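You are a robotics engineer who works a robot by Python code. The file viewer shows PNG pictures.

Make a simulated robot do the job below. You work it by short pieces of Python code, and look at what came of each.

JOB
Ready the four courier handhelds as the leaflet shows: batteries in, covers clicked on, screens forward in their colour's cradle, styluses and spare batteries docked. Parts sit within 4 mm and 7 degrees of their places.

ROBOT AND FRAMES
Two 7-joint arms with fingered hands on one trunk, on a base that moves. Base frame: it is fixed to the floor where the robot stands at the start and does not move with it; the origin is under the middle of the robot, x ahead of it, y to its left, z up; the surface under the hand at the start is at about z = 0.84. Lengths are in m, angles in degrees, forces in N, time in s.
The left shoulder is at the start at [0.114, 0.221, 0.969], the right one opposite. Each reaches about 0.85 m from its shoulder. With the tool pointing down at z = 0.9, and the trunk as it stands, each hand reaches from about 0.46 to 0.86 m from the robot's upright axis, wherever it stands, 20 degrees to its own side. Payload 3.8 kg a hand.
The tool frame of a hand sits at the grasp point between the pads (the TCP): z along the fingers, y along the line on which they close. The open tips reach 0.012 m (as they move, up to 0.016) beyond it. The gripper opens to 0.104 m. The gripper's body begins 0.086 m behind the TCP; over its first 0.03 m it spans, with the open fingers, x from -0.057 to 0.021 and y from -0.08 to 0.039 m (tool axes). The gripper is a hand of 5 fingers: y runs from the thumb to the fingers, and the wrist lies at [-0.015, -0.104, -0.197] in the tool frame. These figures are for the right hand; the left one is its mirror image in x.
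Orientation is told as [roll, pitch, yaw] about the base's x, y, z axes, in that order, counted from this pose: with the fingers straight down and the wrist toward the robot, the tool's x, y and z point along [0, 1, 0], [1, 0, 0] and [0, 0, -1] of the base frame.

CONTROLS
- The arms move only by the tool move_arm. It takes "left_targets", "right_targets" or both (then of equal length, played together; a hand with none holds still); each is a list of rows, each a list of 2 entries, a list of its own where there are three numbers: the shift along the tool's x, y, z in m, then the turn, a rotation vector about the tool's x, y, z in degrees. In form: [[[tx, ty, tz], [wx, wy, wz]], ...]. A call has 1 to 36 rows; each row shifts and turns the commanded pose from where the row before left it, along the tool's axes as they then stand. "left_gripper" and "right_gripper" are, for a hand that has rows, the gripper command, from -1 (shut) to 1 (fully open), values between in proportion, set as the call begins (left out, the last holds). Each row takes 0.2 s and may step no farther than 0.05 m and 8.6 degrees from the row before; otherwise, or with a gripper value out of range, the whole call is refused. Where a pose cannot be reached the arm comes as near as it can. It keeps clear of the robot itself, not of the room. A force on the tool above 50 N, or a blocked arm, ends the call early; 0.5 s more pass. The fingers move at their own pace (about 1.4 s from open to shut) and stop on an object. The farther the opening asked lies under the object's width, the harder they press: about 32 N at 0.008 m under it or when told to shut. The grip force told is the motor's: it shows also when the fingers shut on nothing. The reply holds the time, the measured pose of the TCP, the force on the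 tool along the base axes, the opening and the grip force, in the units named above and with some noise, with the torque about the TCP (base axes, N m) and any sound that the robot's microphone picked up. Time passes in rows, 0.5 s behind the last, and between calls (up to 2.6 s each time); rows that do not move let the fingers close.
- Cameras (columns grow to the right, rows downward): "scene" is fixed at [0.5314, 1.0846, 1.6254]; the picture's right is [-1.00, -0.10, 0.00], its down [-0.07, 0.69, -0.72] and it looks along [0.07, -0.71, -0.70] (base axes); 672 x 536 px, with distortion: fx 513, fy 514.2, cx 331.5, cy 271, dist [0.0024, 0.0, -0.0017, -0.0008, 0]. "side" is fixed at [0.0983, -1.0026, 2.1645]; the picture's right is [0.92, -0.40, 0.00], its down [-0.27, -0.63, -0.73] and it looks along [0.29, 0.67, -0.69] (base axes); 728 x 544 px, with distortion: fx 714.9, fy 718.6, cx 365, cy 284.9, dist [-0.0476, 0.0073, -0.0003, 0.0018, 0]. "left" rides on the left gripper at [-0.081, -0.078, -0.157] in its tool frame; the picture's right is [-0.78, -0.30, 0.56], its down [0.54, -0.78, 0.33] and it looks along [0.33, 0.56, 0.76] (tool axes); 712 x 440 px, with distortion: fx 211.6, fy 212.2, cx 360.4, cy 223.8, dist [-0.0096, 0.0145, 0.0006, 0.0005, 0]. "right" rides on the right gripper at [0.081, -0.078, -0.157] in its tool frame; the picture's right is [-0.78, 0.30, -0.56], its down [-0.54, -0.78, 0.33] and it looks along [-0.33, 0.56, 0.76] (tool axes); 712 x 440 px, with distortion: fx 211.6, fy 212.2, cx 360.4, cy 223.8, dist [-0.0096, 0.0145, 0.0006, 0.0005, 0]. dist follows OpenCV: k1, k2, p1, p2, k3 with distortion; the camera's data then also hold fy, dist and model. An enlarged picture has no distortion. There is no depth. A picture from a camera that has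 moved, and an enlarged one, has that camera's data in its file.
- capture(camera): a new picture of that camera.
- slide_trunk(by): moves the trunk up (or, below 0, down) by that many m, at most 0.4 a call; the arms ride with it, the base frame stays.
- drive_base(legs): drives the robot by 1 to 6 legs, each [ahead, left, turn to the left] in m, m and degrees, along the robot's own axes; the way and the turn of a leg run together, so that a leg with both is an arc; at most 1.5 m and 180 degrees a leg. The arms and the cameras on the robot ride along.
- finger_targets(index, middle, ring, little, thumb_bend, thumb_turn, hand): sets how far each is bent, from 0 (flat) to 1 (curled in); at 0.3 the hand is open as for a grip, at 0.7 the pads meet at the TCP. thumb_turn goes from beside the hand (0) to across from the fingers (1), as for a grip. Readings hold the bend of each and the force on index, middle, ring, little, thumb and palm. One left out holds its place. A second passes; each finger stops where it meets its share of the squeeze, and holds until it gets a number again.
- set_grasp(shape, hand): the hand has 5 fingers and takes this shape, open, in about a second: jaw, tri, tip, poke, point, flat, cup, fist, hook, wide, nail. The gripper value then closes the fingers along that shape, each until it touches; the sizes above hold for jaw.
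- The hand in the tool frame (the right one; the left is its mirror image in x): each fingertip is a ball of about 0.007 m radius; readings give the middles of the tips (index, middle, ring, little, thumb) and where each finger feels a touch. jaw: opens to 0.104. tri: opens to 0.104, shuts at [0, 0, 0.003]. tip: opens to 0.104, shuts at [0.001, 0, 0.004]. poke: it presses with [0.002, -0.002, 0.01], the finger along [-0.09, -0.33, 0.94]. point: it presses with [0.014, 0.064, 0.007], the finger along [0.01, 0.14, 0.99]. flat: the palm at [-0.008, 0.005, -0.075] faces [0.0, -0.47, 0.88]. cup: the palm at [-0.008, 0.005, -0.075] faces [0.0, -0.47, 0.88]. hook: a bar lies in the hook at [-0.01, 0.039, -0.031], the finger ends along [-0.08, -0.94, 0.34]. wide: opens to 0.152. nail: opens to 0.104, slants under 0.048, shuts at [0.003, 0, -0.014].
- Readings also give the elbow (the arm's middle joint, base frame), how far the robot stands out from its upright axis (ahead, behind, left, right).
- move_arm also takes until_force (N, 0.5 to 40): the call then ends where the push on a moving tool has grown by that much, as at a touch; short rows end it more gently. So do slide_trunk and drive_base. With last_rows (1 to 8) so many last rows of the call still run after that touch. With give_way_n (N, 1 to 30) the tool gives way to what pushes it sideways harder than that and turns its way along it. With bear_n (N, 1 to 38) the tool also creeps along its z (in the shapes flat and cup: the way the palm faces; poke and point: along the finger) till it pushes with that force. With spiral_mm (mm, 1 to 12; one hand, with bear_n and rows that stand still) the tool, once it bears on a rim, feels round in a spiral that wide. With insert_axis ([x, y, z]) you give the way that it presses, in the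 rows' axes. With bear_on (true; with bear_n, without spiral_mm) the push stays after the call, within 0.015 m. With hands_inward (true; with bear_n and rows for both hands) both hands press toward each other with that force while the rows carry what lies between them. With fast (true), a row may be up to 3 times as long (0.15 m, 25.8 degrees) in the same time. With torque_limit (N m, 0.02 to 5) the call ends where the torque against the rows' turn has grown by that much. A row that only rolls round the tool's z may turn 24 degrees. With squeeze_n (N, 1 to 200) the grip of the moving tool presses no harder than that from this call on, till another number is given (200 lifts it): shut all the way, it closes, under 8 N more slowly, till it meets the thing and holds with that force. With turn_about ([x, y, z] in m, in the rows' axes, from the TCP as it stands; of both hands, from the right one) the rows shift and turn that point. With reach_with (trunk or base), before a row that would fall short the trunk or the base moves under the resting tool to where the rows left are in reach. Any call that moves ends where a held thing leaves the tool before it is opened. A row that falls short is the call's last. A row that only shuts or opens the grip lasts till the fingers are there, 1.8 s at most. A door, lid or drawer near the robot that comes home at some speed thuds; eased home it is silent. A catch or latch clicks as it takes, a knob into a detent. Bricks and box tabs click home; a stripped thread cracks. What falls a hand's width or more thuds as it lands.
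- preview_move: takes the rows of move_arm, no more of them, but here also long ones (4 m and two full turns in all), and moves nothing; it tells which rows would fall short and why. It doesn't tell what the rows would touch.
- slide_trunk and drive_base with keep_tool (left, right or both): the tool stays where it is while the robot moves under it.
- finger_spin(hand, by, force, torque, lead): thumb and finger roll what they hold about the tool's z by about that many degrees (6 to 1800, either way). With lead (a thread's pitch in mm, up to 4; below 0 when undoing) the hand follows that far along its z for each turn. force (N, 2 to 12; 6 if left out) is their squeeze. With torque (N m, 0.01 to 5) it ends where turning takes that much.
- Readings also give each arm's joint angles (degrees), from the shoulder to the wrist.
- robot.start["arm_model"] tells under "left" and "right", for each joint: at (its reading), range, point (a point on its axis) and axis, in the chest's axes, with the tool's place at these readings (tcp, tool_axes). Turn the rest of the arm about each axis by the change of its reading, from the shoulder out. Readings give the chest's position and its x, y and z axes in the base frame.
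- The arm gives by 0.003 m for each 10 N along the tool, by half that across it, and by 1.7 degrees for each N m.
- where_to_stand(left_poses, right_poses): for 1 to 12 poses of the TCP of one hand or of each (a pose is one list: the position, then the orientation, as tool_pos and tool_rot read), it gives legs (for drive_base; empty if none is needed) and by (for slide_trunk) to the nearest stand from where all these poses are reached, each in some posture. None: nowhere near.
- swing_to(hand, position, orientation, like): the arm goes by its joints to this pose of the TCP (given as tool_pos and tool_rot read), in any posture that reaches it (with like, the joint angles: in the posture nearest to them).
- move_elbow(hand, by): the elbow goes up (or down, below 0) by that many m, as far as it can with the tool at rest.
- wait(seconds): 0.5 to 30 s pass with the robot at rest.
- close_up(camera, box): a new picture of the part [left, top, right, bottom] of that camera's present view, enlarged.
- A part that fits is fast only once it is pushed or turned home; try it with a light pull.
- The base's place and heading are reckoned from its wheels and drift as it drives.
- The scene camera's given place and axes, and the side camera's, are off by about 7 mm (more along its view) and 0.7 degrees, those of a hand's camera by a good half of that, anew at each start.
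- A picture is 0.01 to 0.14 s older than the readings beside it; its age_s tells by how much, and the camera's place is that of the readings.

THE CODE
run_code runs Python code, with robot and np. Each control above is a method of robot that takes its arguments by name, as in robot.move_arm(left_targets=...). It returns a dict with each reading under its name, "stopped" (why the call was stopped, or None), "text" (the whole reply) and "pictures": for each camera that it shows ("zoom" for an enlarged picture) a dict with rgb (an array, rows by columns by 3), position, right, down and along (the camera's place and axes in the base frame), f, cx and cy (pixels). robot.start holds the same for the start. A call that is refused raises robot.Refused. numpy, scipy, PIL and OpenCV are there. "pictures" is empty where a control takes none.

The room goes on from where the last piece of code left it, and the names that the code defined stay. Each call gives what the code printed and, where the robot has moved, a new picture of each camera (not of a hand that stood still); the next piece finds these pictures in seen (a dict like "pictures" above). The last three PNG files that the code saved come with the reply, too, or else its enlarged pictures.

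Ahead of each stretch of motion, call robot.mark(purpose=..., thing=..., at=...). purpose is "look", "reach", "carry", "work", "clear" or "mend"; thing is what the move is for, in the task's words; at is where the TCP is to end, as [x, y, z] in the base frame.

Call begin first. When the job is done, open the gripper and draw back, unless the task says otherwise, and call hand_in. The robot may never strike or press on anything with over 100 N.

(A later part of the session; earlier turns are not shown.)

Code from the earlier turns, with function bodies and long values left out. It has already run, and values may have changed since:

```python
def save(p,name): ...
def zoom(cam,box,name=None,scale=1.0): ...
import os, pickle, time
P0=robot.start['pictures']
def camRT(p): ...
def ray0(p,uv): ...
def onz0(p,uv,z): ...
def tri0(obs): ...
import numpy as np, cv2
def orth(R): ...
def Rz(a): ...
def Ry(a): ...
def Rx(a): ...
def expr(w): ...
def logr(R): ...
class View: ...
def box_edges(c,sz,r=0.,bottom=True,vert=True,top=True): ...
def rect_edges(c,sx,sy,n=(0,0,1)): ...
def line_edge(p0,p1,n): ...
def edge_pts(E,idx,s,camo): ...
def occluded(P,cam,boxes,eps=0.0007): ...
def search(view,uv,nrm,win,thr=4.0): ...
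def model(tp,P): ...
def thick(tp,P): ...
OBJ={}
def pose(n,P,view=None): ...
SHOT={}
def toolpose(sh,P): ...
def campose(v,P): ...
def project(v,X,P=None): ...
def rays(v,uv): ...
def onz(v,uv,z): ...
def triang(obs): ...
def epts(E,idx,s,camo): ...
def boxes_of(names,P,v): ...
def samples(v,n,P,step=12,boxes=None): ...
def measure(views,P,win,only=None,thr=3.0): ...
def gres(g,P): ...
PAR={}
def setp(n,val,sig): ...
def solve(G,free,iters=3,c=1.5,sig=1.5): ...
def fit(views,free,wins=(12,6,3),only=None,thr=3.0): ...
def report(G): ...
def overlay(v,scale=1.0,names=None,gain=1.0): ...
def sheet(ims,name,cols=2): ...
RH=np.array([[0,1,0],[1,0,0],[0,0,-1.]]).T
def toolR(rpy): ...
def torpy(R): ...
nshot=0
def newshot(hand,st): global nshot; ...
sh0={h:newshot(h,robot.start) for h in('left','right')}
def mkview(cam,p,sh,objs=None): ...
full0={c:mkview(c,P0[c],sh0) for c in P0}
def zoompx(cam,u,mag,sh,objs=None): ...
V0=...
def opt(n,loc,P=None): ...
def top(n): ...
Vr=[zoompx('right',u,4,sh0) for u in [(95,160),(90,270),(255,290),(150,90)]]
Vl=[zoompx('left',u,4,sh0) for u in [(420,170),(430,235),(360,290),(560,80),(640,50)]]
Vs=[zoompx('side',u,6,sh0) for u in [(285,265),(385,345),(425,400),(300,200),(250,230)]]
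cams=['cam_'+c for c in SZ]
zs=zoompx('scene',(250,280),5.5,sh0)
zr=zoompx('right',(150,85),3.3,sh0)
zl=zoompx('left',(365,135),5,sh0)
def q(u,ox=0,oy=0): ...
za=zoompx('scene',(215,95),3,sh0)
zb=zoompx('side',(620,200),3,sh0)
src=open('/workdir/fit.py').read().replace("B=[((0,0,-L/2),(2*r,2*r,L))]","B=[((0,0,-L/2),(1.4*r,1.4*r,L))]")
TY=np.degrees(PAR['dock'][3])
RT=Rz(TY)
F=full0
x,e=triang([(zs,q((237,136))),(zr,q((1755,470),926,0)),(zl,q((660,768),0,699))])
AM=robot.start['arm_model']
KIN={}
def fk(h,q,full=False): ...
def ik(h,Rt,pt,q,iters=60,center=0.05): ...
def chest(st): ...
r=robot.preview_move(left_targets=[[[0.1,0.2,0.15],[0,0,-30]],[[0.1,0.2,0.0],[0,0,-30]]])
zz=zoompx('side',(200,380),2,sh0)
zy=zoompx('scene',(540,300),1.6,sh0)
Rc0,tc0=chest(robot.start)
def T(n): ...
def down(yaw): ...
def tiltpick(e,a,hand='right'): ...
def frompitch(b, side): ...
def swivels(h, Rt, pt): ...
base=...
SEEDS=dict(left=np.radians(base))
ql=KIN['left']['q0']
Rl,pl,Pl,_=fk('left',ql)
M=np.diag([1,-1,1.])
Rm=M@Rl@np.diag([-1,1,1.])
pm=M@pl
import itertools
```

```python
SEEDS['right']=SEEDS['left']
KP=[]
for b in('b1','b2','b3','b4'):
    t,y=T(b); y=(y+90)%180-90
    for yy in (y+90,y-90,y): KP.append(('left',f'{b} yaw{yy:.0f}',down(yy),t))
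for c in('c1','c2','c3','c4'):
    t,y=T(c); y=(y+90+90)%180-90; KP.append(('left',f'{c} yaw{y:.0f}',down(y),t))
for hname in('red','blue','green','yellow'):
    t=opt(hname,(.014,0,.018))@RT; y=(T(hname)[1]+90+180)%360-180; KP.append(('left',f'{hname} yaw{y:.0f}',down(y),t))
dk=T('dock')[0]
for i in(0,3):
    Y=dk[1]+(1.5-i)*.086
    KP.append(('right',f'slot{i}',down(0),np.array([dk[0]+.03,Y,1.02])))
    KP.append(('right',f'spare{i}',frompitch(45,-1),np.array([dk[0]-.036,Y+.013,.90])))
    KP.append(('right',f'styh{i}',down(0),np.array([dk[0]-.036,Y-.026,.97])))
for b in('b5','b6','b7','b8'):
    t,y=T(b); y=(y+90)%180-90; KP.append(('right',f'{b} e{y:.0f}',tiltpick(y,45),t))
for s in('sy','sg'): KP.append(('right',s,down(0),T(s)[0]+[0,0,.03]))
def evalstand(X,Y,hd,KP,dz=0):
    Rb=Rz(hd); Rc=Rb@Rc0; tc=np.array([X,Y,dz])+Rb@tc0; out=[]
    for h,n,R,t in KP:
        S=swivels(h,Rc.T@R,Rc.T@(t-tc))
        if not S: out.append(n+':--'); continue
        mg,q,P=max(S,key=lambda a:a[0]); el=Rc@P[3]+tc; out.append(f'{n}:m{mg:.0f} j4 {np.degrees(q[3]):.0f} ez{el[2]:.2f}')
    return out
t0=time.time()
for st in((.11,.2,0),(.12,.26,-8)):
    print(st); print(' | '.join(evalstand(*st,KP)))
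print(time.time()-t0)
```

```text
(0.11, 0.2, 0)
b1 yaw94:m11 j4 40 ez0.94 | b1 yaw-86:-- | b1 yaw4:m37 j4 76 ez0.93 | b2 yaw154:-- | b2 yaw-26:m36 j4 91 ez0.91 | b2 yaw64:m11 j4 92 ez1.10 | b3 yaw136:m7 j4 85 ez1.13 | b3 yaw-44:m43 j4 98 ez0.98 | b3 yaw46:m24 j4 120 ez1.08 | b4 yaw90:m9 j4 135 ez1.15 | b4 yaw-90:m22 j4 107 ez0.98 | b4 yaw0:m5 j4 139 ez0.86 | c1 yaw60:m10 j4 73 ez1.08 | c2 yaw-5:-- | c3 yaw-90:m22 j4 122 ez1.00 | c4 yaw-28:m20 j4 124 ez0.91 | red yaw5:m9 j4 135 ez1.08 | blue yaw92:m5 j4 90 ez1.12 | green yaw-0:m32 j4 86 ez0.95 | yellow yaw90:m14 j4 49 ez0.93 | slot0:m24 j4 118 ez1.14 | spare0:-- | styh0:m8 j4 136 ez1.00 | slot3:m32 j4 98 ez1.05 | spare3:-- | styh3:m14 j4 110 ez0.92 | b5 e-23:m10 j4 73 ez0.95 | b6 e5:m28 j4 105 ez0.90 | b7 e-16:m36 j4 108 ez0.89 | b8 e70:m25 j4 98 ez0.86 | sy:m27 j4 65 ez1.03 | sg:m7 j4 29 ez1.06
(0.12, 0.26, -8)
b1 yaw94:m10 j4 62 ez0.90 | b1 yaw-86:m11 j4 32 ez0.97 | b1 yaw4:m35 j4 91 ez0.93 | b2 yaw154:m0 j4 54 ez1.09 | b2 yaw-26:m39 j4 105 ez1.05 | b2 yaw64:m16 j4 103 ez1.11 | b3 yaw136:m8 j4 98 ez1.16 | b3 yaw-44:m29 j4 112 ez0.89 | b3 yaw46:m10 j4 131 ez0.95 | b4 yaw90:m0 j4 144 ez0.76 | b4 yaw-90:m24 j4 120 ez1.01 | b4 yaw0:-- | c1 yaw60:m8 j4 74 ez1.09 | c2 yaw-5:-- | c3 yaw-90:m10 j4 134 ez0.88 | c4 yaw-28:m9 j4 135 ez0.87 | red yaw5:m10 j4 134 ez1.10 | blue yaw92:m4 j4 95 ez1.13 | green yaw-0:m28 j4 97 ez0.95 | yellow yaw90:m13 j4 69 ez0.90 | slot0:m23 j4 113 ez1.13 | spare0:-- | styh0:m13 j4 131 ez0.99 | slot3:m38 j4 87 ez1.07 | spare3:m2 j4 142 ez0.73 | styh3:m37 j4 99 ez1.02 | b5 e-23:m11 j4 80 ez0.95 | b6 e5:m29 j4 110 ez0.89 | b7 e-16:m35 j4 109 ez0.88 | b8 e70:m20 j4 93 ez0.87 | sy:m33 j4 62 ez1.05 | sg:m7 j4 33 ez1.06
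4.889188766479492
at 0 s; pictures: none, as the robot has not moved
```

```python
KP2=[k for k in KP if k[1] not in('b1 yaw-86','b2 yaw154','b3 yaw136','b4 yaw-90')]
def evalstand(X,Y,hd,KP,dz=0,pitch=21.6,cx=0.0774):
    Rb=Rz(hd); Rc=Rb@Ry(pitch); tc=np.array([X,Y,dz])+Rb@np.array([cx,0,.9847]); out=[]
    for h,n,R,t in KP:
        S=swivels(h,Rc.T@R,Rc.T@(t-tc))
        if not S: out.append(n+':--'); continue
        mg,q,P=max(S,key=lambda a:a[0]); el=Rc@P[3]+tc; out.append(f'{n}:m{mg:.0f} j{np.degrees(q[3]):.0f} e{el[2]:.2f}')
    return out
for st,kw in(((.11,.22,0),dict(dz=.2)),((.12,.22,0),dict(dz=.2,pitch=0,cx=0.02)),((.11,.22,0),dict(dz=.3))):
    print(st,kw); print(' | '.join(evalstand(*st,KP2,**kw)))
for zt in(1.5,1.7,1.9):
    print(robot.where_to_stand(left_poses=[[0.55,0.25,zt,0,-90,0]])['text'])
```

```text
(0.11, 0.22, 0) {'dz': 0.2}
b1 yaw94:m19 j34 e1.09 | b1 yaw4:m54 j74 e1.03 | b2 yaw-26:m54 j90 e1.02 | b2 yaw64:m20 j89 e0.93 | b3 yaw-44:m46 j98 e1.03 | b3 yaw46:m26 j118 e1.01 | b4 yaw90:m12 j132 e1.23 | b4 yaw0:m6 j138 e0.97 | c1 yaw60:m9 j66 e1.10 | c2 yaw-5:-- | c3 yaw-90:m22 j122 e1.05 | c4 yaw-28:m21 j123 e1.01 | red yaw5:m12 j132 e0.88 | blue yaw92:m11 j88 e1.18 | green yaw-0:m44 j86 e1.02 | yellow yaw90:m19 j50 e1.03 | slot0:m7 j137 e1.12 | spare0:-- | styh0:-- | slot3:m31 j113 e1.07 | spare3:m2 j142 e0.93 | styh3:m25 j119 e1.02 | b5 e-23:m12 j69 e1.00 | b6 e5:m28 j100 e0.92 | b7 e-16:m38 j102 e0.93 | b8 e70:m28 j90 e0.98 | sy:m35 j80 e1.10 | sg:m21 j57 e1.13
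(0.12, 0.22, 0) {'dz': 0.2, 'pitch': 0, 'cx': 0.02}
b1 yaw94:-- | b1 yaw4:m54 j56 e1.05 | b2 yaw-26:m68 j76 e1.10 | b2 yaw64:m22 j74 e1.06 | b3 yaw-44:m57 j87 e1.10 | b3 yaw46:m33 j107 e1.06 | b4 yaw90:m13 j122 e1.27 | b4 yaw0:m14 j130 e0.96 | c1 yaw60:m13 j48 e1.09 | c2 yaw-5:m7 j137 e0.91 | c3 yaw-90:m32 j112 e1.04 | c4 yaw-28:m31 j113 e0.95 | red yaw5:m18 j124 e0.89 | blue yaw92:m9 j74 e1.16 | green yaw-0:m49 j70 e1.04 | yellow yaw90:-- | slot0:m16 j128 e1.12 | spare0:m8 j136 e0.90 | styh0:m2 j142 e1.13 | slot3:m39 j105 e1.23 | spare3:m10 j134 e0.92 | styh3:m32 j112 e1.24 | b5 e-23:m8 j54 e1.03 | b6 e5:m32 j91 e1.00 | b7 e-16:m42 j90 e1.00 | b8 e70:m26 j76 e1.02 | sy:m38 j64 e1.11 | sg:m10 j32 e1.15
(0.11, 0.22, 0) {'dz': 0.3}
b1 yaw94:-- | b1 yaw4:m59 j62 e1.10 | b2 yaw-26:m62 j79 e1.08 | b2 yaw64:m26 j79 e1.09 | b3 yaw-44:m56 j88 e1.10 | b3 yaw46:m36 j108 e1.01 | b4 yaw90:m18 j121 e0.98 | b4 yaw0:m18 j126 e1.05 | c1 yaw60:m14 j52 e1.11 | c2 yaw-5:m11 j133 e1.01 | c3 yaw-90:m33 j111 e1.09 | c4 yaw-28:m32 j112 e1.02 | red yaw5:m22 j122 e0.98 | blue yaw92:m6 j78 e1.16 | green yaw-0:m50 j76 e1.08 | yellow yaw90:m30 j32 e1.15 | slot0:m7 j137 e1.17 | spare0:m14 j130 e1.02 | styh0:-- | slot3:m31 j113 e1.14 | spare3:m16 j128 e1.02 | styh3:m28 j116 e1.09 | b5 e-23:m7 j51 e1.07 | b6 e5:m24 j87 e1.00 | b7 e-16:m32 j89 e1.00 | b8 e70:m21 j77 e1.04 | sy:m42 j76 e1.13 | sg:m20 j52 e1.20
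legs: []
by: 0.0
legs: []
by: 0.3
legs: [[0.075, 0.075, 0.0], [0.0, 0.0, -30.0]]
by: 0.3
at 0 s; pictures: scene, side
```

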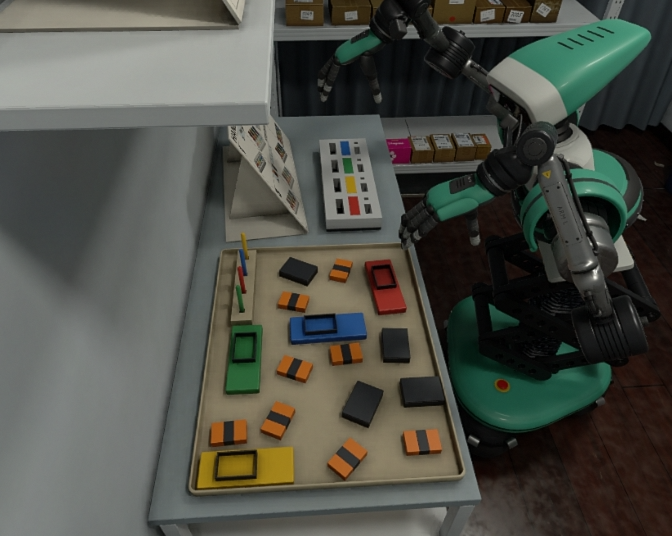

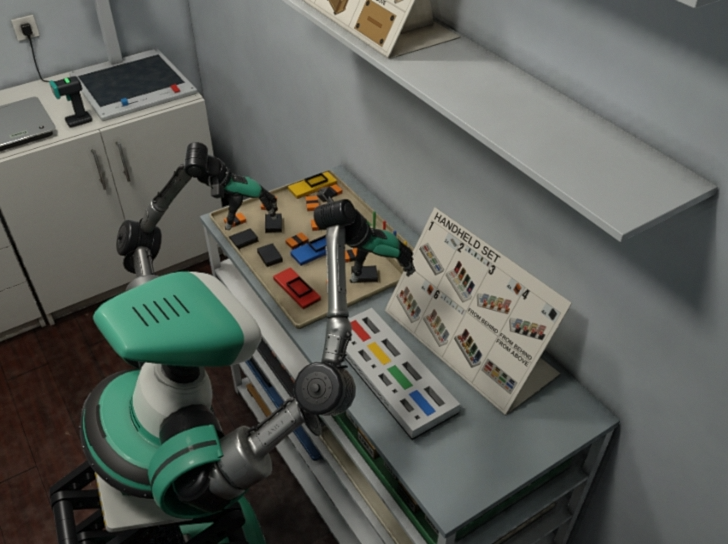

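```python
robot.mark(purpose='reach',thing='battery',at=[0.414,0.668,0.853])
st=robot.slide_trunk(by=0.2,keep_tool='both'); print(st['text'])
```

```text
clock: 3.7
left_tool_pos: [0.4033, 0.3943, 1.0506]
left_tool_rot: [0.0, 0.1, 0.0]
left_contact_force: [-0.4, 0.1, -0.5]
left_wrist_torque: [0.02, 0.0, 0.02]
left_width: 0.1038
left_grasp_force: 0.0
left_shape: jaw
left_bend: [0.3, 0.3, 0.3, 0.3, 0.3, 0.97]
left_finger forces: [0.1, 0.0, 0.1, 0.1, 0.0, 0.0]
left_fingertips: [[-0.0061, 0.0582, 0.0018], [0.0115, 0.059, 0.0039], [0.028, 0.0607, 0.0], [0.0427, 0.0572, -0.0192], [0.0006, -0.0592, 0.0021]]
left_joint angles: [2.1, 53.5, 31.7, 127.9, 60.1, -96.1, 14.4]
left_elbow: [0.0521, 0.4647, 1.0361]
right_tool_pos: [0.5873, 0.0313, 1.1189]
right_tool_rot: [0.0, 0.0, 0.0]
right_contact_force: [-0.4, 0.0, 0.1]
right_wrist_torque: [-0.01, 0.01, 0.0]
right_width: 0.1037
right_grasp_force: 0.0
right_shape: jaw
right_bend: [0.3, 0.3, 0.3, 0.3, 0.3, 0.97]
right_finger forces: [0.0, 0.0, 0.0, 0.0, 0.0, 0.0]
right_fingertips: [[0.0062, 0.0582, 0.0024], [-0.011, 0.0584, 0.0041], [-0.0286, 0.0594, 0.0005], [-0.043, 0.0564, -0.0195], [0.0001, -0.0599, 0.0018]]
right_joint angles: [104.3, 14.2, -83.0, 78.1, -116.1, 84.5, -116.5]
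right_elbow: [0.3198, -0.2647, 1.2521]
trunk travel left (down, up): [-0.275, 0.181]
robot x, y, heading: [0.0019, -0.0005, -0.0]
stands out: [0.663, 0.316, 0.538, 0.332]
chest position: [-0.0051, -0.0005, 1.2042]
chest axes: [[0.9962, 0.0, -0.0874], [0.0, 1.0, 0.0], [0.0874, 0.0, 0.9962]]
at 4 s; pictures: scene, side
```

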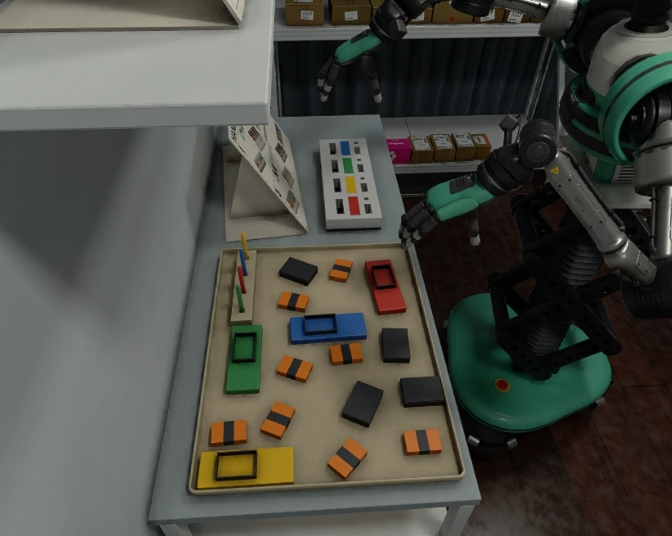

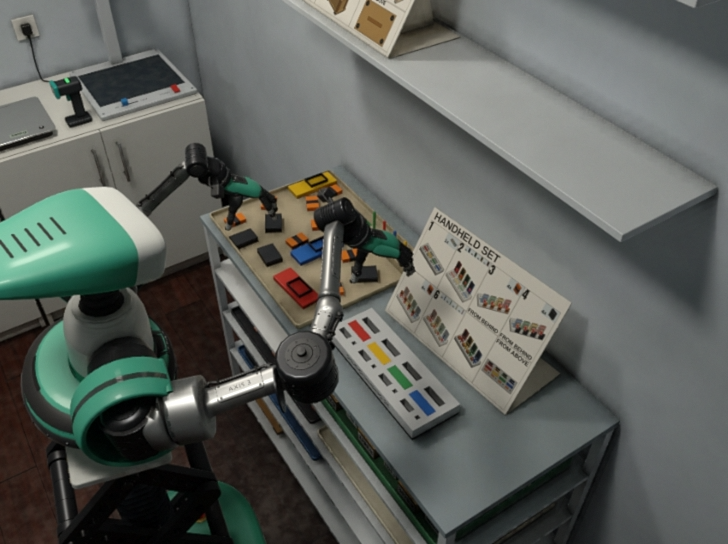

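```python
for st_,kw in(((.14,.27,-9.4),dict(dz=.2195,pitch=5,cx=-.005)),((.14,.27,-9.4),dict(dz=.113,pitch=13,cx=.036)),((.15,.24,-9.4),dict(dz=.2195,pitch=5,cx=-.005))):
    print(st_,kw); print(' | '.join(evalstand(*st_,KP2,**kw)))
sh1={h:newshot(h,st) for h in('left','right')}
z1=zoompx('left',(620,370),3,sh1); z2=zoompx('scene',(500,380),3,sh1); z3=zoompx('right',(150,400),3,sh1); z4=zoompx('side',(280,450),3,sh1)
sheet([overlay(v,1.2,gain=1.8) for v in(z1,z2,z3,z4)],'a.png')
```

```text
(0.14, 0.27, -9.4) {'dz': 0.2195, 'pitch': 5, 'cx': -0.005}
b1 yaw94:-- | b1 yaw4:m57 j70 e1.05 | b2 yaw-26:m56 j87 e1.03 | b2 yaw64:m20 j82 e0.96 | b3 yaw-44:m45 j99 e1.10 | b3 yaw46:m29 j115 e1.09 | b4 yaw90:m9 j127 e0.91 | b4 yaw0:m7 j137 e0.97 | c1 yaw60:m13 j44 e1.10 | c2 yaw-5:m5 j139 e0.92 | c3 yaw-90:m24 j120 e1.09 | c4 yaw-28:m23 j121 e1.00 | red yaw5:m18 j121 e0.91 | blue yaw92:m9 j76 e1.17 | green yaw-0:m47 j78 e1.04 | yellow yaw90:m21 j40 e1.08 | slot0:m26 j118 e1.12 | spare0:m13 j131 e0.91 | styh0:m13 j131 e1.10 | slot3:m45 j88 e1.13 | spare3:m23 j121 e0.94 | styh3:m48 j96 e1.20 | b5 e-23:m5 j52 e1.04 | b6 e5:m31 j88 e1.02 | b7 e-16:m38 j83 e1.02 | b8 e70:m17 j58 e1.03 | sy:m27 j49 e1.13 | sg:--
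(0.14, 0.27, -9.4) {'dz': 0.113, 'pitch': 13, 'cx': 0.036}
b1 yaw94:m13 j57 e0.97 | b1 yaw4:m45 j89 e0.99 | b2 yaw-26:m41 j103 e0.97 | b2 yaw64:m14 j100 e1.19 | b3 yaw-44:m32 j112 e0.95 | b3 yaw46:m14 j130 e1.04 | b4 yaw90:m1 j143 e0.82 | b4 yaw0:-- | c1 yaw60:m12 j69 e1.12 | c2 yaw-5:-- | c3 yaw-90:m10 j134 e0.96 | c4 yaw-28:m9 j135 e0.94 | red yaw5:m11 j133 e1.12 | blue yaw92:m9 j93 e1.17 | green yaw-0:m35 j95 e0.99 | yellow yaw90:m15 j67 e0.96 | slot0:m22 j122 e1.08 | spare0:-- | styh0:m7 j137 e1.06 | slot3:m42 j93 e1.17 | spare3:m8 j136 e0.82 | styh3:m36 j102 e1.03 | b5 e-23:m11 j75 e0.97 | b6 e5:m28 j105 e0.89 | b7 e-16:m37 j102 e0.90 | b8 e70:m25 j84 e0.96 | sy:m35 j65 e1.08 | sg:m10 j42 e1.11
(0.15, 0.24, -9.4) {'dz': 0.2195, 'pitch': 5, 'cx': -0.005}
b1 yaw94:m18 j20 e1.12 | b1 yaw4:m58 j71 e1.05 | b2 yaw-26:m57 j87 e1.04 | b2 yaw64:m21 j86 e0.95 | b3 yaw-44:m47 j97 e1.09 | b3 yaw46:m29 j115 e1.07 | b4 yaw90:m12 j129 e1.26 | b4 yaw0:m8 j136 e0.97 | c1 yaw60:m9 j58 e1.09 | c2 yaw-5:m2 j142 e0.93 | c3 yaw-90:m25 j119 e1.04 | c4 yaw-28:m23 j121 e0.99 | red yaw5:m17 j127 e0.91 | blue yaw92:m9 j83 e1.17 | green yaw-0:m47 j82 e1.04 | yellow yaw90:m22 j45 e1.07 | slot0:m23 j121 e1.12 | spare0:m13 j131 e0.91 | styh0:m10 j134 e1.09 | slot3:m48 j96 e1.15 | spare3:m18 j126 e0.94 | styh3:m40 j104 e1.10 | b5 e-23:m0 j46 e1.07 | b6 e5:m26 j85 e1.02 | b7 e-16:m34 j83 e1.02 | b8 e70:m21 j62 e1.02 | sy:m26 j52 e1.13 | sg:--
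at 4 s; pictures: a.png
```

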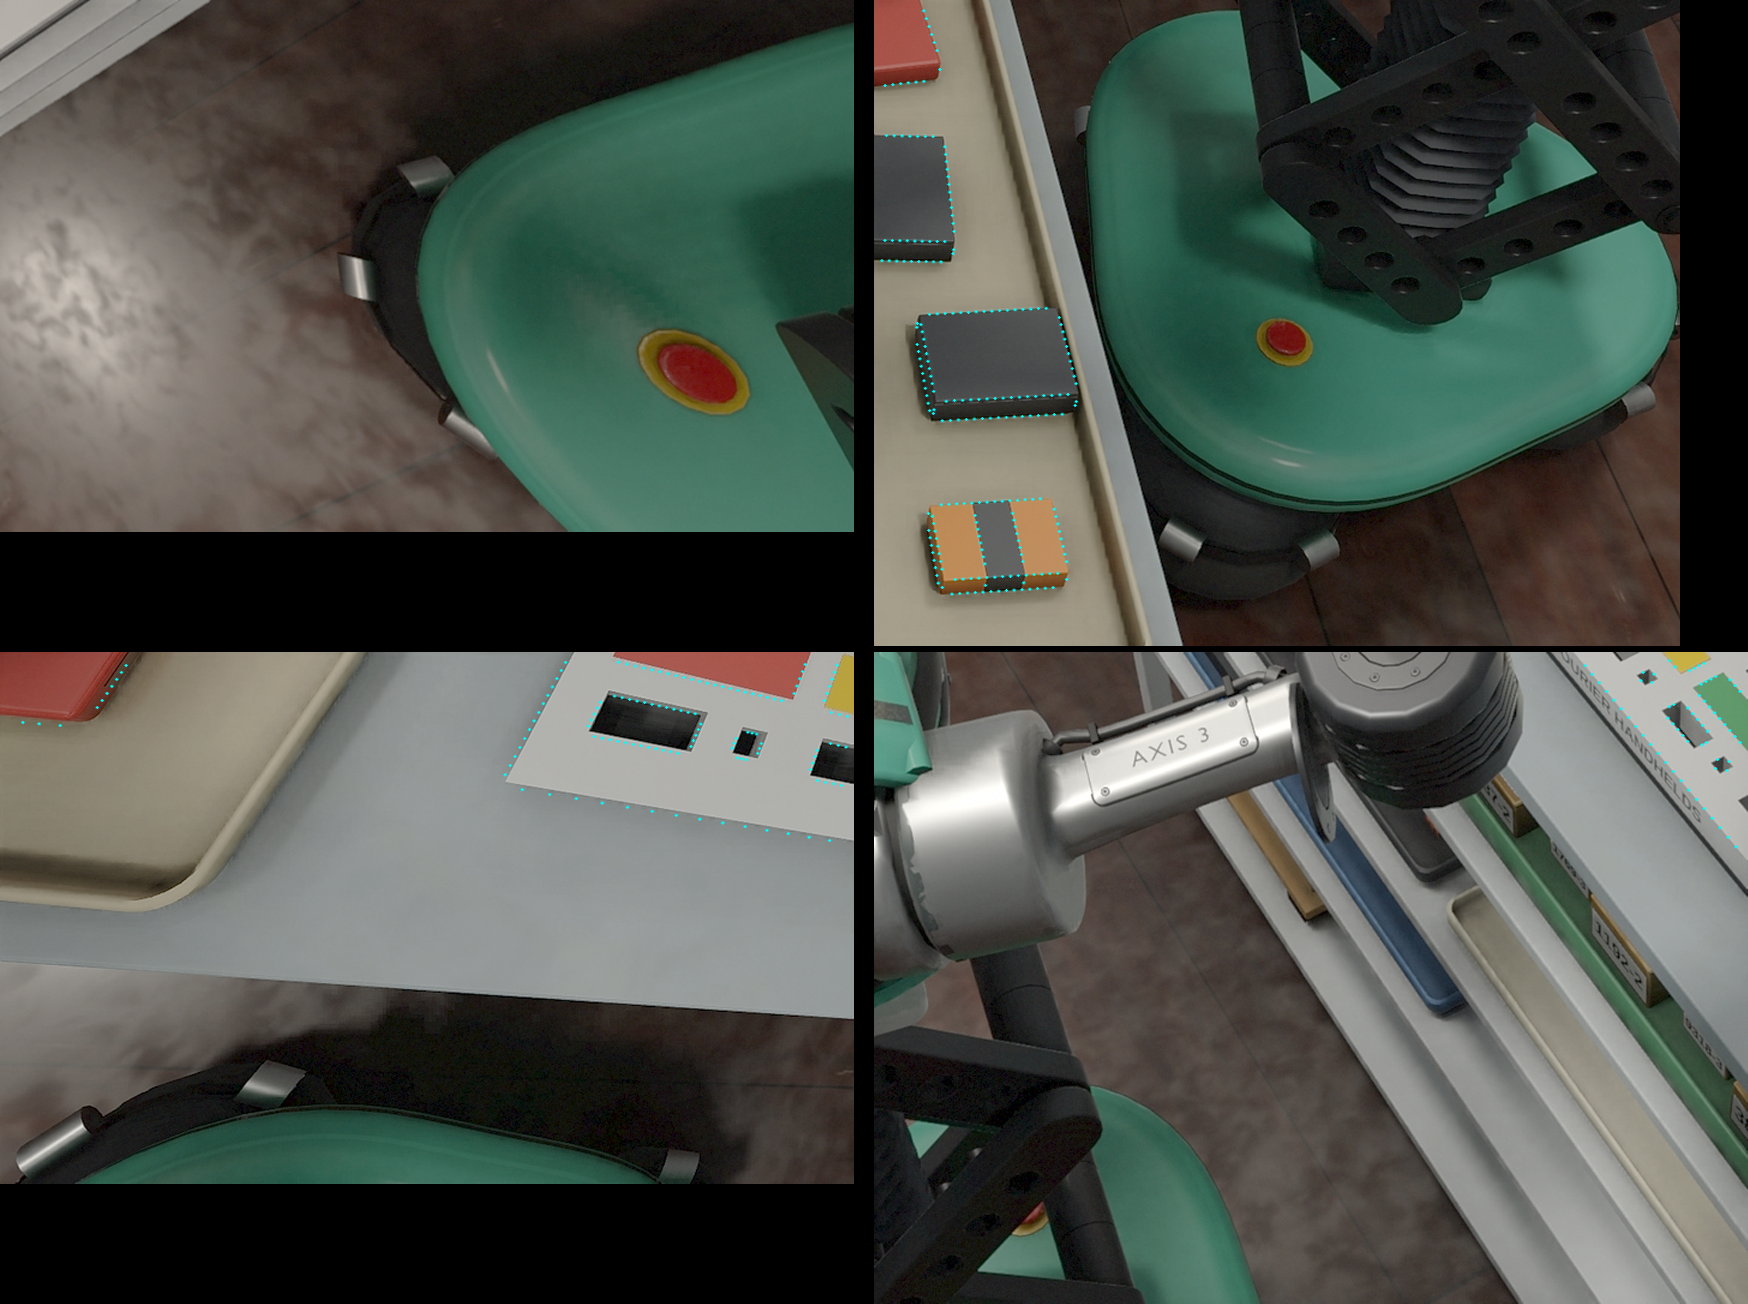

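```python
def q2(u,ox,oy,s=1.2): return ((u[0]-ox+.5)/s-.5,(u[1]-oy+.5)/s-.5)
x,e=triang([(z1,q2((425,175),0,0)),(z3,q2((272,1083),0,652))]); print(x@RT,e)
x,e=triang([(z1,q2((358,277),0,0)),(z3,q2((58,1142),0,652)),(z2,q2((1182,542),874,0))]); print(x@RT,e)
for i in range(4):
    r=robot.capture(camera='right'); p=r['pictures']['right']; print(list(r.keys()),p['position'],p['along'],p['right'])
print(P0['right']['position'],P0['right']['along'],P0['right']['right'])
print(z3.t0,z3.R0[:,2],z3.R0[:,0])
Vr1=[zoompx('right',u,4,sh1) for u in [(95,160),(90,270),(255,290)]]
Vl1=[zoompx('left',u,4,sh1) for u in [(420,170),(430,235),(360,290),(560,80)]]
for k in sh1.values(): setp(k,np.zeros(6),[.002]*3+[np.radians(.5)]*3)
G,sd=fit(Vr1+Vl1,list(sh1.values()),wins=(14,8,4)); report(G)
for k in sh1.values(): print(k,PAR[k][:3]*1000,np.degrees(PAR[k][3:]))
```

```text
[0.2343 0.1398 0.1354] [0.0007, 0.0007]
[0.1973 0.2467 0.1451] [0.0014, 0.0015, 0.0004]
['stopped', 'text', 'taken', 'pictures'] [0.5096 0.1114 1.2749] [ 0.5539 -0.3341 -0.7626] [ 0.2965 -0.7767  0.5557]
['stopped', 'text', 'taken', 'pictures'] [0.5096 0.1114 1.2749] [ 0.5539 -0.3341 -0.7626] [ 0.2965 -0.7767  0.5557]
['stopped', 'text', 'taken', 'pictures'] [0.5096 0.1114 1.2749] [ 0.5539 -0.3341 -0.7626] [ 0.2965 -0.7767  0.5557]
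['stopped', 'text', 'taken', 'pictures'] [0.5096 0.1114 1.2749] [ 0.5539 -0.3341 -0.7626] [ 0.2965 -0.7767  0.5557]
[0.508  0.1123 1.2766] [ 0.5552 -0.3333 -0.762 ] [ 0.296  -0.7771  0.5555]
[0.5096 0.1114 1.2749] [ 0.5539 -0.3342 -0.7626] [ 0.2965 -0.7767  0.5557]
('right', 's4r') 783 med|r| 0.15 inl 0.96
('left', 's3l') 1379 med|r| 0.20 inl 0.92
s3l [ 0.0797 -0.7538  1.9049] [-0.1382  0.0541  0.0883]
s4r [-1.5484  0.5305  0.8966] [ 0.0086  0.0423 -0.0224]
at 4 s; pictures: 070_zoom.png, 071_zoom.png, 072_zoom.png
```

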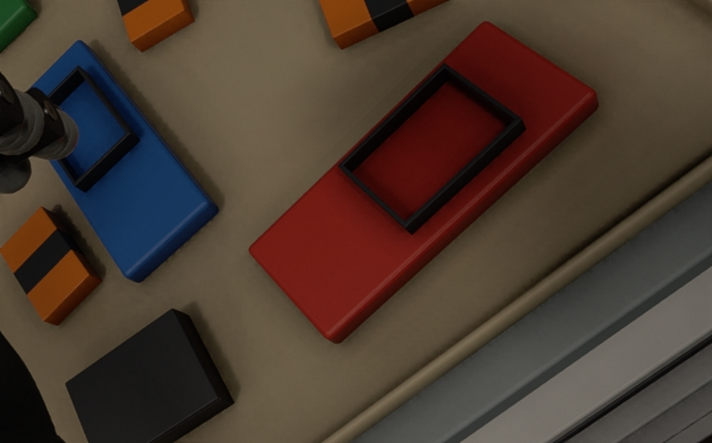

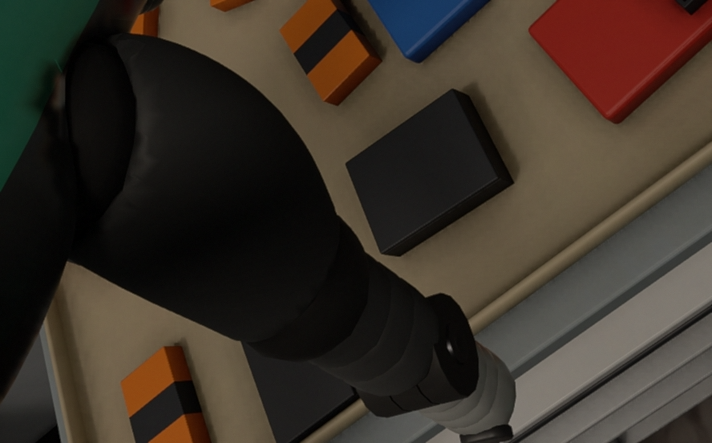

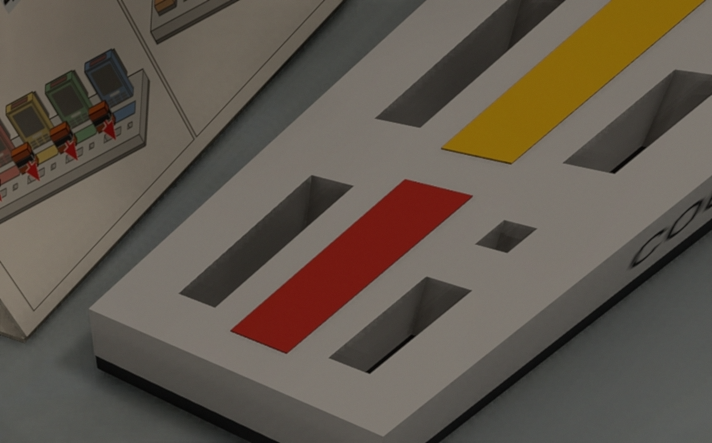

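```python
LOG=[]
def camtool(h):
    p=robot.capture(camera=h)['pictures'][h]; R,t=camRT(p); return R,t,p
def brief(st,h):
    return f"{h}: pos {st[h+'_tool_pos']} rot {st[h+'_tool_rot']} F {st[h+'_contact_force']} w {st[h+'_width']} g {st[h+'_grasp_force']} ff {st[h+'_finger forces']} q {st[h+'_joint angles']} el {st[h+'_elbow']}"
for h in('left','right'):
    R,t,p=camtool(h); LOG.append((h,st,R,t)); print(h,t,R[:,2])
st=robot.set_grasp(shape='tri',hand='left'); print(st['text'])
for h in('left','right'):
    R,t,p=camtool(h); LOG.append((h,st,R,t)); print(h,t,R[:,2])
st=robot.drive_base(legs=[[0.100,0.271,0]],keep_tool='right'); print(st['text'])
```

```text
left [0.3258 0.3118 1.2075] [ 0.5534  0.3344 -0.7628]
right [0.5096 0.1114 1.2749] [ 0.5539 -0.3342 -0.7626]
clock: 4.6
left_tool_pos: [0.4034, 0.3943, 1.0512]
left_tool_rot: [0.0, 0.0, 0.0]
left_contact_force: [0.9, -1.0, -0.1]
left_wrist_torque: [-0.01, 0.0, -0.01]
left_width: 0.1018
left_grasp_force: 0.2
left_shape: tri
left_bend: [0.31, 0.3, 0.93, 0.93, 0.3, 0.97]
left_finger forces: [0.0, 0.0, 0.0, 0.1, 0.0, 0.0]
left_fingertips: [[-0.0095, 0.0581, 0.0032], [0.0096, 0.0592, 0.0039], [0.025, -0.007, -0.0521], [0.0363, -0.0086, -0.0573], [0.0006, -0.0592, 0.0021]]
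left_joint angles: [2.3, 53.6, 31.7, 127.9, 60.2, -96.2, 14.4]
left_elbow: [0.0511, 0.4648, 1.0364]
right_tool_pos: [0.5868, 0.0308, 1.1202]
right_tool_rot: [0.0, 0.0, 0.0]
right_contact_force: [-0.1, -0.4, -0.5]
right_wrist_torque: [0.0, 0.0, 0.01]
right_width: 0.1037
right_grasp_force: 0.1
right_shape: jaw
right_bend: [0.3, 0.3, 0.3, 0.3, 0.3, 0.97]
right_finger forces: [0.0, 0.0, 0.0, 0.1, 0.0, 0.0]
right_fingertips: [[0.0062, 0.0582, 0.0024], [-0.011, 0.0584, 0.0041], [-0.0286, 0.0594, 0.0005], [-0.043, 0.0564, -0.0195], [0.0001, -0.0599, 0.0018]]
right_joint angles: [104.4, 14.2, -82.9, 78.2, -116.1, 84.5, -116.4]
right_elbow: [0.3198, -0.2647, 1.2521]
trunk travel left (down, up): [-0.275, 0.181]
robot x, y, heading: [0.0019, -0.0005, -0.0]
stands out: [0.663, 0.316, 0.539, 0.332]
chest position: [-0.0047, -0.0004, 1.204]
chest axes: [[0.9961, 0.0, -0.0879], [0.0, 1.0, -0.0001], [0.0879, 0.0001, 0.9961]]
left [0.3262 0.3124 1.2094] [ 0.5547  0.3331 -0.7625]
right [0.5083 0.1119 1.2756] [ 0.5538 -0.3338 -0.7628]
clock: 10.9
left_tool_pos: [0.5034, 0.6706, 1.0532]
left_tool_rot: [0.0, 0.0, 0.2]
left_contact_force: [0.3, 0.2, 0.0]
left_wrist_torque: [0.0, 0.01, -0.01]
left_width: 0.1018
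left_grasp_force: 0.0
left_shape: tri
left_bend: [0.31, 0.3, 0.95, 0.96, 0.3, 0.97]
left_finger forces: [0.1, 0.0, 0.0, 0.1, 0.0, 0.0]
left_fingertips: [[-0.0095, 0.0581, 0.0032], [0.0096, 0.0592, 0.0039], [0.0256, -0.0062, -0.0549], [0.0363, -0.0088, -0.0611], [0.0004, -0.0609, 0.0023]]
left_joint angles: [2.3, 53.6, 31.7, 127.9, 60.2, -96.2, 14.4]
left_elbow: [0.1552, 0.7412, 1.0383]
right_tool_pos: [0.5887, 0.0368, 1.12]
right_tool_rot: [0.0, 0.0, 0.2]
right_contact_force: [-0.1, -0.4, 0.0]
right_wrist_torque: [-0.02, -0.01, 0.0]
right_width: 0.1037
right_grasp_force: 0.2
right_shape: jaw
right_bend: [0.3, 0.3, 0.3, 0.3, 0.3, 0.97]
right_finger forces: [0.0, 0.1, 0.1, 0.0, 0.0, 0.1]
right_fingertips: [[0.0062, 0.0582, 0.0024], [-0.011, 0.0584, 0.0041], [-0.0286, 0.0594, 0.0005], [-0.043, 0.0564, -0.0195], [0.0001, -0.0599, 0.0018]]
right_joint angles: [100.9, 68.9, -75.8, 118.7, -106.8, 82.2, -130.4]
right_elbow: [0.2699, -0.2083, 1.2237]
trunk travel left (down, up): [-0.275, 0.181]
robot x, y, heading: [0.0992, 0.2774, 0.2]
stands out: [0.563, 0.372, 0.539, 0.553]
chest position: [0.0973, 0.2753, 1.2033]
chest axes: [[0.9961, 0.003, -0.0877], [-0.0031, 1.0, -0.0005], [0.0877, 0.0007, 0.9961]]
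at 11 s; pictures: scene, right, left, side
```

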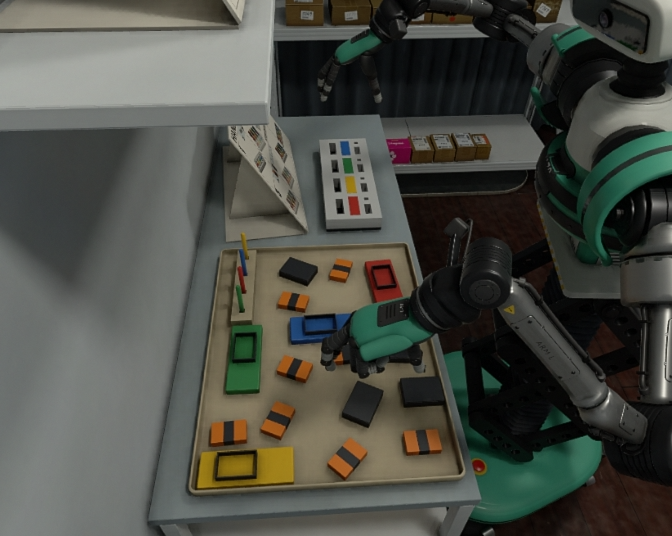

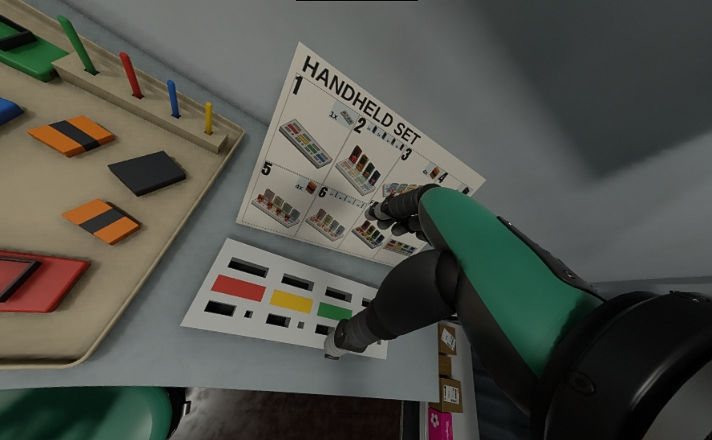

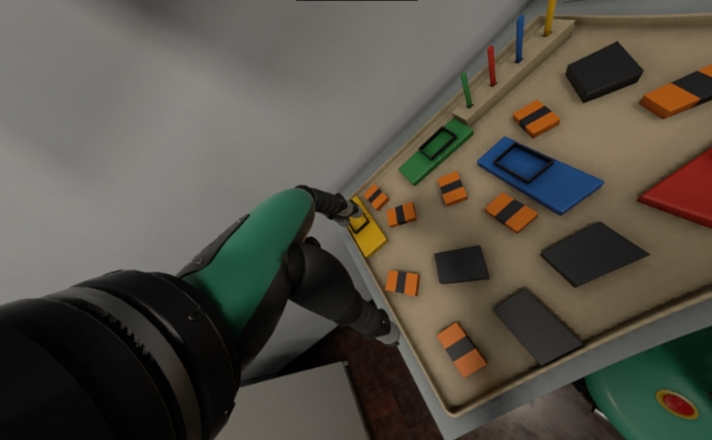

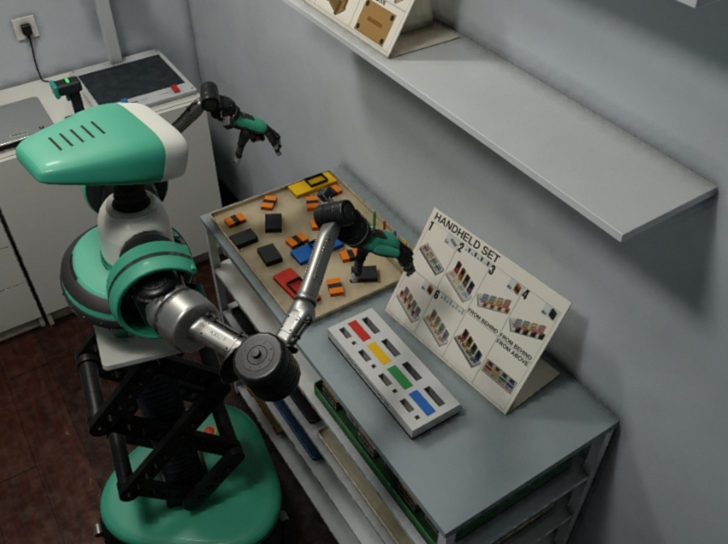

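```python
src=open('/workdir/fit.py').read()
a=src.index('def toolpose'); b=src.index('def project')
src=src[:a]+'''def toolpose(sh,P):
    Rt,tt=SHOT[sh]; d=P[sh]; R,t=Rt@expr(d[3:]),tt+d[:3]
    if sh in DRIFT:
        e=P[DRIFT[sh]]; Q=Rz(np.degrees(e[2])); R=Q@R; t=Q@(t-PIV)+PIV+np.array([e[0],e[1],0])
    return R,t
def campose(v,P):
    d=P['cam_'+v.cam]
    if v.shot is None: return v.R0@expr(d[3:]),v.t0+v.R0@d[:3]
    Rt,tt=toolpose(v.shot,P); Rm,tm=MOUNT[v.cam]
    return Rt@Rm@expr(d[3:]),tt+Rt@(tm+Rm@d[:3])
'''+src[b:]
src=src.replace("dep=[n,'cam_'+v.cam,v.shot]+","dep=[n,'cam_'+v.cam,v.shot,DRIFT.get(v.shot),DRIFT.get(v.tools.get(o.get('hand')))]+")
open('/workdir/fit.py','w').write(src)
exec(src[src.index('def toolpose'):src.index('PAR={};PRI={}')]); exec(src[src.index('def setp'):])
DRIFT={};PIV=np.array([0.1,0.277,0]); MOUNT={}
for h in('left','right'):
    R,t,p=camtool(h); LOG.append((h,st,R,t)); R,t=camRT(P0[h]); LOG.append((h,robot.start,R,t))
    L=[l for l in LOG if l[0]==h]
    Rm=orth(sum(toolR(s[h+'_tool_rot']).T@R for _,s,R,t in L)); tm=np.array([toolR(s[h+'_tool_rot']).T@(t-s[h+'_tool_pos']) for _,s,R,t in L]); print(h,tm*1000,Rm.T)
    MOUNT[h]=(Rm,np.array([-.081 if h=='left' else .081,-.078,-.157]))
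SS=[.00045]*3+[np.radians(.06)]*3
for k in list(sh0.values())+list(sh1.values()): setp(k,np.zeros(6),SS)
setp('drift1',[0,0,0],[.01,.01,np.radians(1)]); CURDRIFT='drift1'
def newshot(hand,st,p=None):
    global nshot; nshot+=1; k='s%d%s'%(nshot,hand[0]); R=toolR(st[hand+'_tool_rot']); t=np.array(st[hand+'_tool_pos'],float)
    if p is not None:
        Rc,tc=camRT(p); Rm,tm=MOUNT[hand]; R=orth(R+Rc@Rm.T); t=0.62*t+0.38*(tc-R@tm)
    SHOT[k]=(R,t); DRIFT[k]=CURDRIFT; setp(k,np.zeros(6),SS); return k
def shots(st,hands=('left','right')):
    global FULL
    ps={h:robot.capture(camera=h)['pictures'][h] for h in hands}
    sh={h:newshot(h,st,ps[h]) for h in hands}; FULL={h:mkview(h,ps[h],sh) for h in hands}; return sh
sh2=shots(st)
Vr2=[zoompx('right',u,4,sh2) for u in [(95,160),(90,270),(255,290),(150,90)]]
Vl2=[zoompx('left',u,4,sh2) for u in [(420,205),(500,170),(600,90),(600,215),(490,300),(500,80)]]
ALL=V0+Vr+Vl+Vs+Vr1+Vl1+[zs,zr,zl]
shk=list(sh0.values())+list(sh1.values())
for V,k in((Vr,sh0['right']),(Vl,sh0['left']),(Vr1,sh1['right']),(Vl1,sh1['left'])): fit(V,[k],wins=(14,8,4))
G,sd=fit(Vr2+Vl2,['drift1'],wins=(30,20,12)); report(G); print(PAR['drift1'])
G,sd=fit(Vr2+Vl2,['drift1']+list(sh2.values()),wins=(14,8,4)); report(G); print(PAR['drift1'])
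sheet([overlay(v,1.2,gain=1.4) for v in(Vr2[0],Vr2[2],Vl2[0],Vl2[4])],'a.png')
```

```text
left [[ -82.5     -77.7737 -156.7645]
 [ -81.9     -77.2    -158.2   ]
 [ -81.6307  -77.2854 -157.2   ]
 [ -82.6     -78.8    -157.3   ]] [[-0.7764 -0.2963  0.5563]
 [ 0.5347 -0.7769  0.3324]
 [ 0.3337  0.5555  0.7616]]
right [[  80.1     -77.7    -156.    ]
 [  81.1     -78.5    -155.4   ]
 [  80.4714  -77.6196 -157.    ]
 [  82.5     -79.1    -157.3   ]] [[-0.7765  0.2967 -0.5558]
 [-0.5344 -0.7775  0.3316]
 [-0.3338  0.5545  0.7623]]
('right', 's6r') 1032 med|r| 1.23 inl 0.48
('left', 's5l') 2062 med|r| 1.06 inl 0.58
[-0.0011 -0.0024 -0.0061]
('right', 's6r') 1035 med|r| 0.20 inl 0.97
('left', 's5l') 2031 med|r| 0.30 inl 0.93
[-0.001  -0.0034 -0.0049]
at 11 s; pictures: a.png
```

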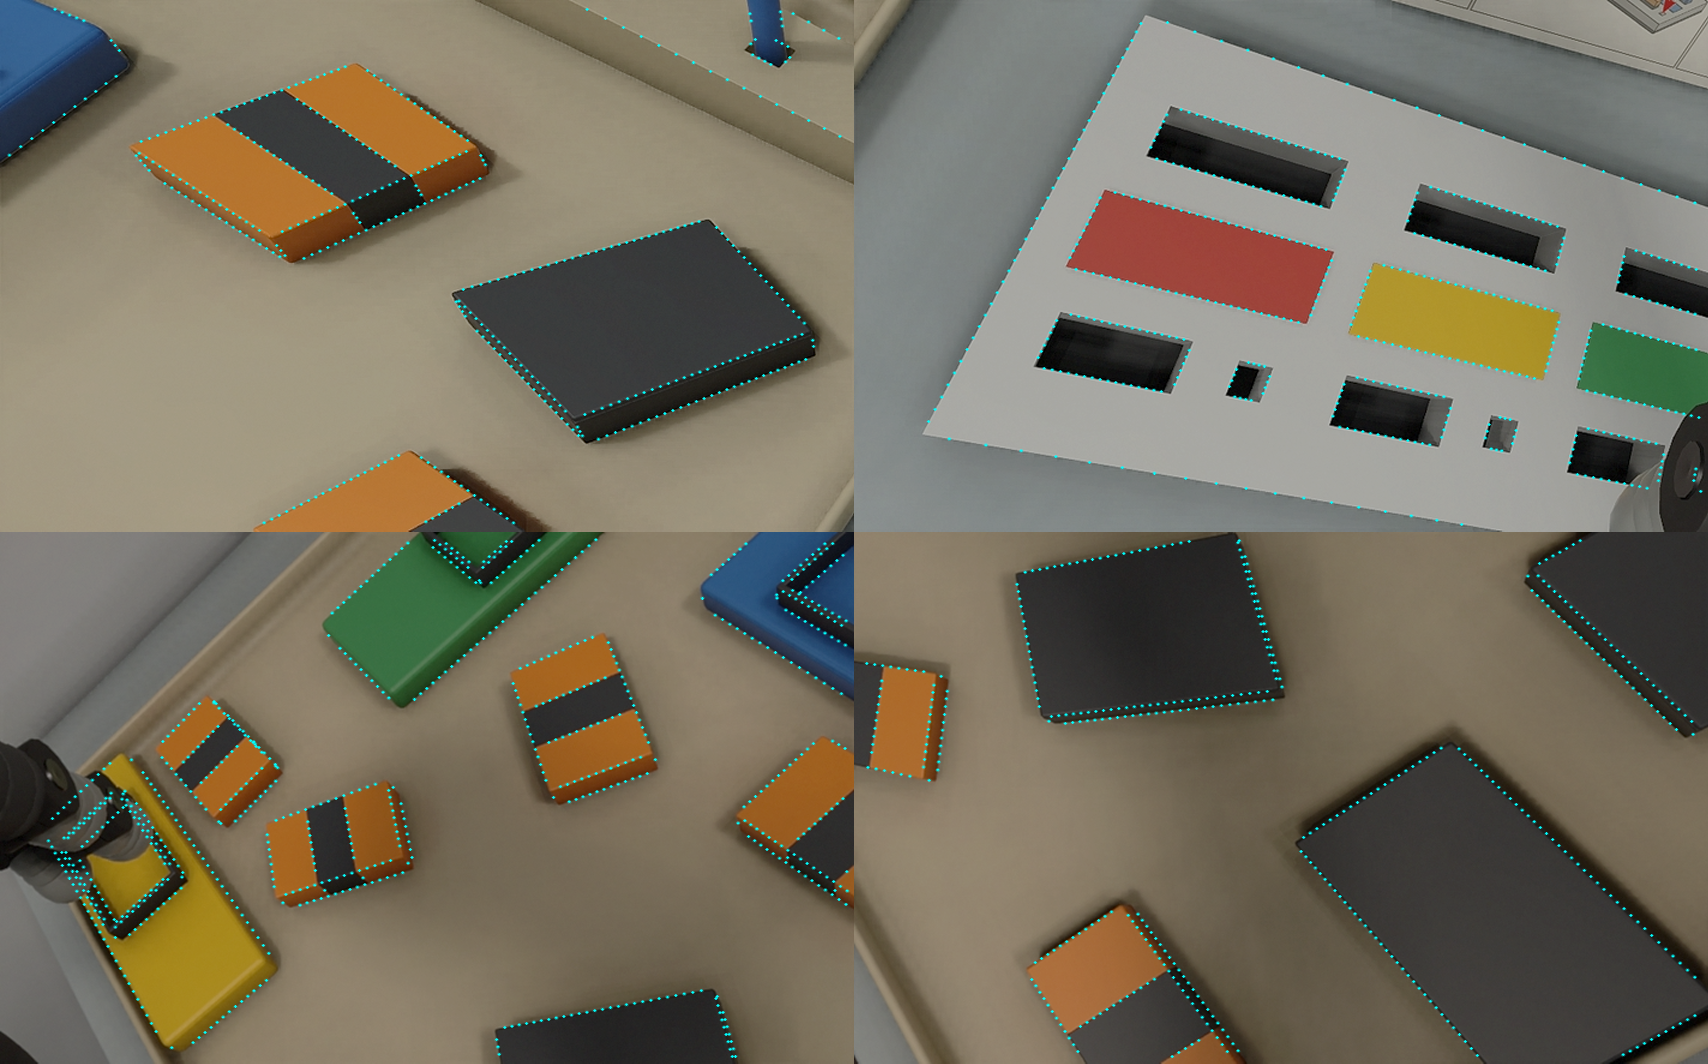

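```python
Vs2=[zoompx('side',u,6,sh2) for u in [(280,205),(260,250),(380,345),(420,395)]]
ALL=V0+Vr+Vl+Vs+Vl1+[zs,zr,zl]+Vr2+Vl2+Vs2
shk=list(sh0.values())+[sh1['left']]+list(sh2.values())
allobj=list(OBJ); dims=['d_bat','d_cov','d_hh','d_fr','d_dock','d_hs','d_lab','d_bs','d_ss','d_hold','d_sty']
FREE=allobj+dims+cams+['ztray','drift1']+shk
t0=time.time()
G,sd=fit(ALL,FREE,wins=(5,3)); report(G); print(time.time()-t0)
def showcal(sd):
    for k in dims+['ztray']: print(k,PAR[k]*1000,sd[k]*1000) if k in sd else None
    for k in cams: print(k,PAR[k][:3]*1000,np.degrees(PAR[k][3:]),sd[k][:3]*1000,np.degrees(sd[k][3:])) if k in sd else None
    for k in sd:
        if k.startswith('drift'): print(k,PAR[k],sd[k])
showcal(sd)
for k in shk: print(k,PAR[k][:3]*1000,np.degrees(PAR[k][3:]))
print(PAR['dock'])
```

```text
('scene', None) 3869 med|r| 0.21 inl 0.97
('right', 's2r') 1292 med|r| 0.16 inl 0.98
('left', 's1l') 1872 med|r| 0.18 inl 0.97
('side', None) 3374 med|r| 0.21 inl 0.93
('left', 's3l') 1325 med|r| 0.20 inl 0.96
('right', 's6r') 1033 med|r| 0.17 inl 0.98
('left', 's5l') 2023 med|r| 0.26 inl 0.96
31.058212995529175
d_bat [55.9563 36.0183 14.0792 16.9708] [0.1394 0.0942 0.091  0.0593]
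d_cov [68.4073 48.4026 17.742 ] [0.1723 0.1248 0.1028]
d_hh [144.9304  58.0366  16.3313   3.5341] [0.3441 0.1572 0.1068 0.1384]
d_fr [13.9353 61.1758 41.1652 11.0247  1.8444] [0.0524 0.1528 0.1092 0.0717 0.0332]
d_dock [130.1088 356.5496  30.      86.1118] [0.3099 0.8387 3.     0.202 ]
d_hs [30.0718  0.0657 17.2638 59.356 ] [0.0828 0.0983 0.0684 0.1766]
d_lab [-3.8948 -0.0103 24.1818 72.4968] [0.0436 0.0929 0.0725 0.1909]
d_bs [-36.0101  13.0749  15.318   37.3708] [0.0959 0.1002 0.0695 0.1337]
d_ss [-36.0209 -25.9662  10.2811  10.3074] [0.1152 0.1238 0.1425 0.1396]
d_hold [ 40.0122 199.9519  25.      50.0457  10.6321] [0.1359 0.5043 4.     0.1339 0.1212]
d_sty [ 4.3315 60.    ] [0.0253 0.01  ]
ztray [843.8563] [2.3874]
cam_scene [ 6.9802 -5.6736  5.2595] [-0.1673  0.0427 -0.4735] [2.5635 2.1607 2.8302] [0.0161 0.0806 0.0799]
cam_side [-2.2209 -2.026   3.1237] [-0.0942  0.4233  0.1225] [2.9869 2.0978 4.1367] [0.0198 0.0815 0.0796]
cam_left [-1.7574 -0.0095 -3.9201] [ 0.205   0.0224 -0.2075] [1.9019 1.8303 2.2047] [0.0699 0.053  0.0874]
cam_right [-1.5692 -1.8652  8.6908] [0.083  0.1918 0.2518] [1.9111 1.8234 2.2032] [0.0768 0.0702 0.09  ]
drift1 [-0.0006 -0.0042 -0.0041] [0.0005 0.0007 0.0009]
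s1l [-0.4521  0.2313 -0.0629] [0.0222 0.0014 0.0025]
s2r [0.1884 0.2553 0.1446] [-0.0074  0.0115  0.009 ]
s3l [ 0.3335 -0.4512  1.0594] [-0.0468 -0.0152  0.0255]
s5l [ 0.1031  0.2343 -0.9367] [ 0.0166  0.0038 -0.0287]
s6r [-0.1043 -0.2427 -0.234 ] [-0.0008 -0.0138  0.0018]
[ 0.5907 -0.0344  0.8801  0.1634]
at 11 s; pictures: 095_zoom.png, 096_zoom.png, 097_zoom.png
```

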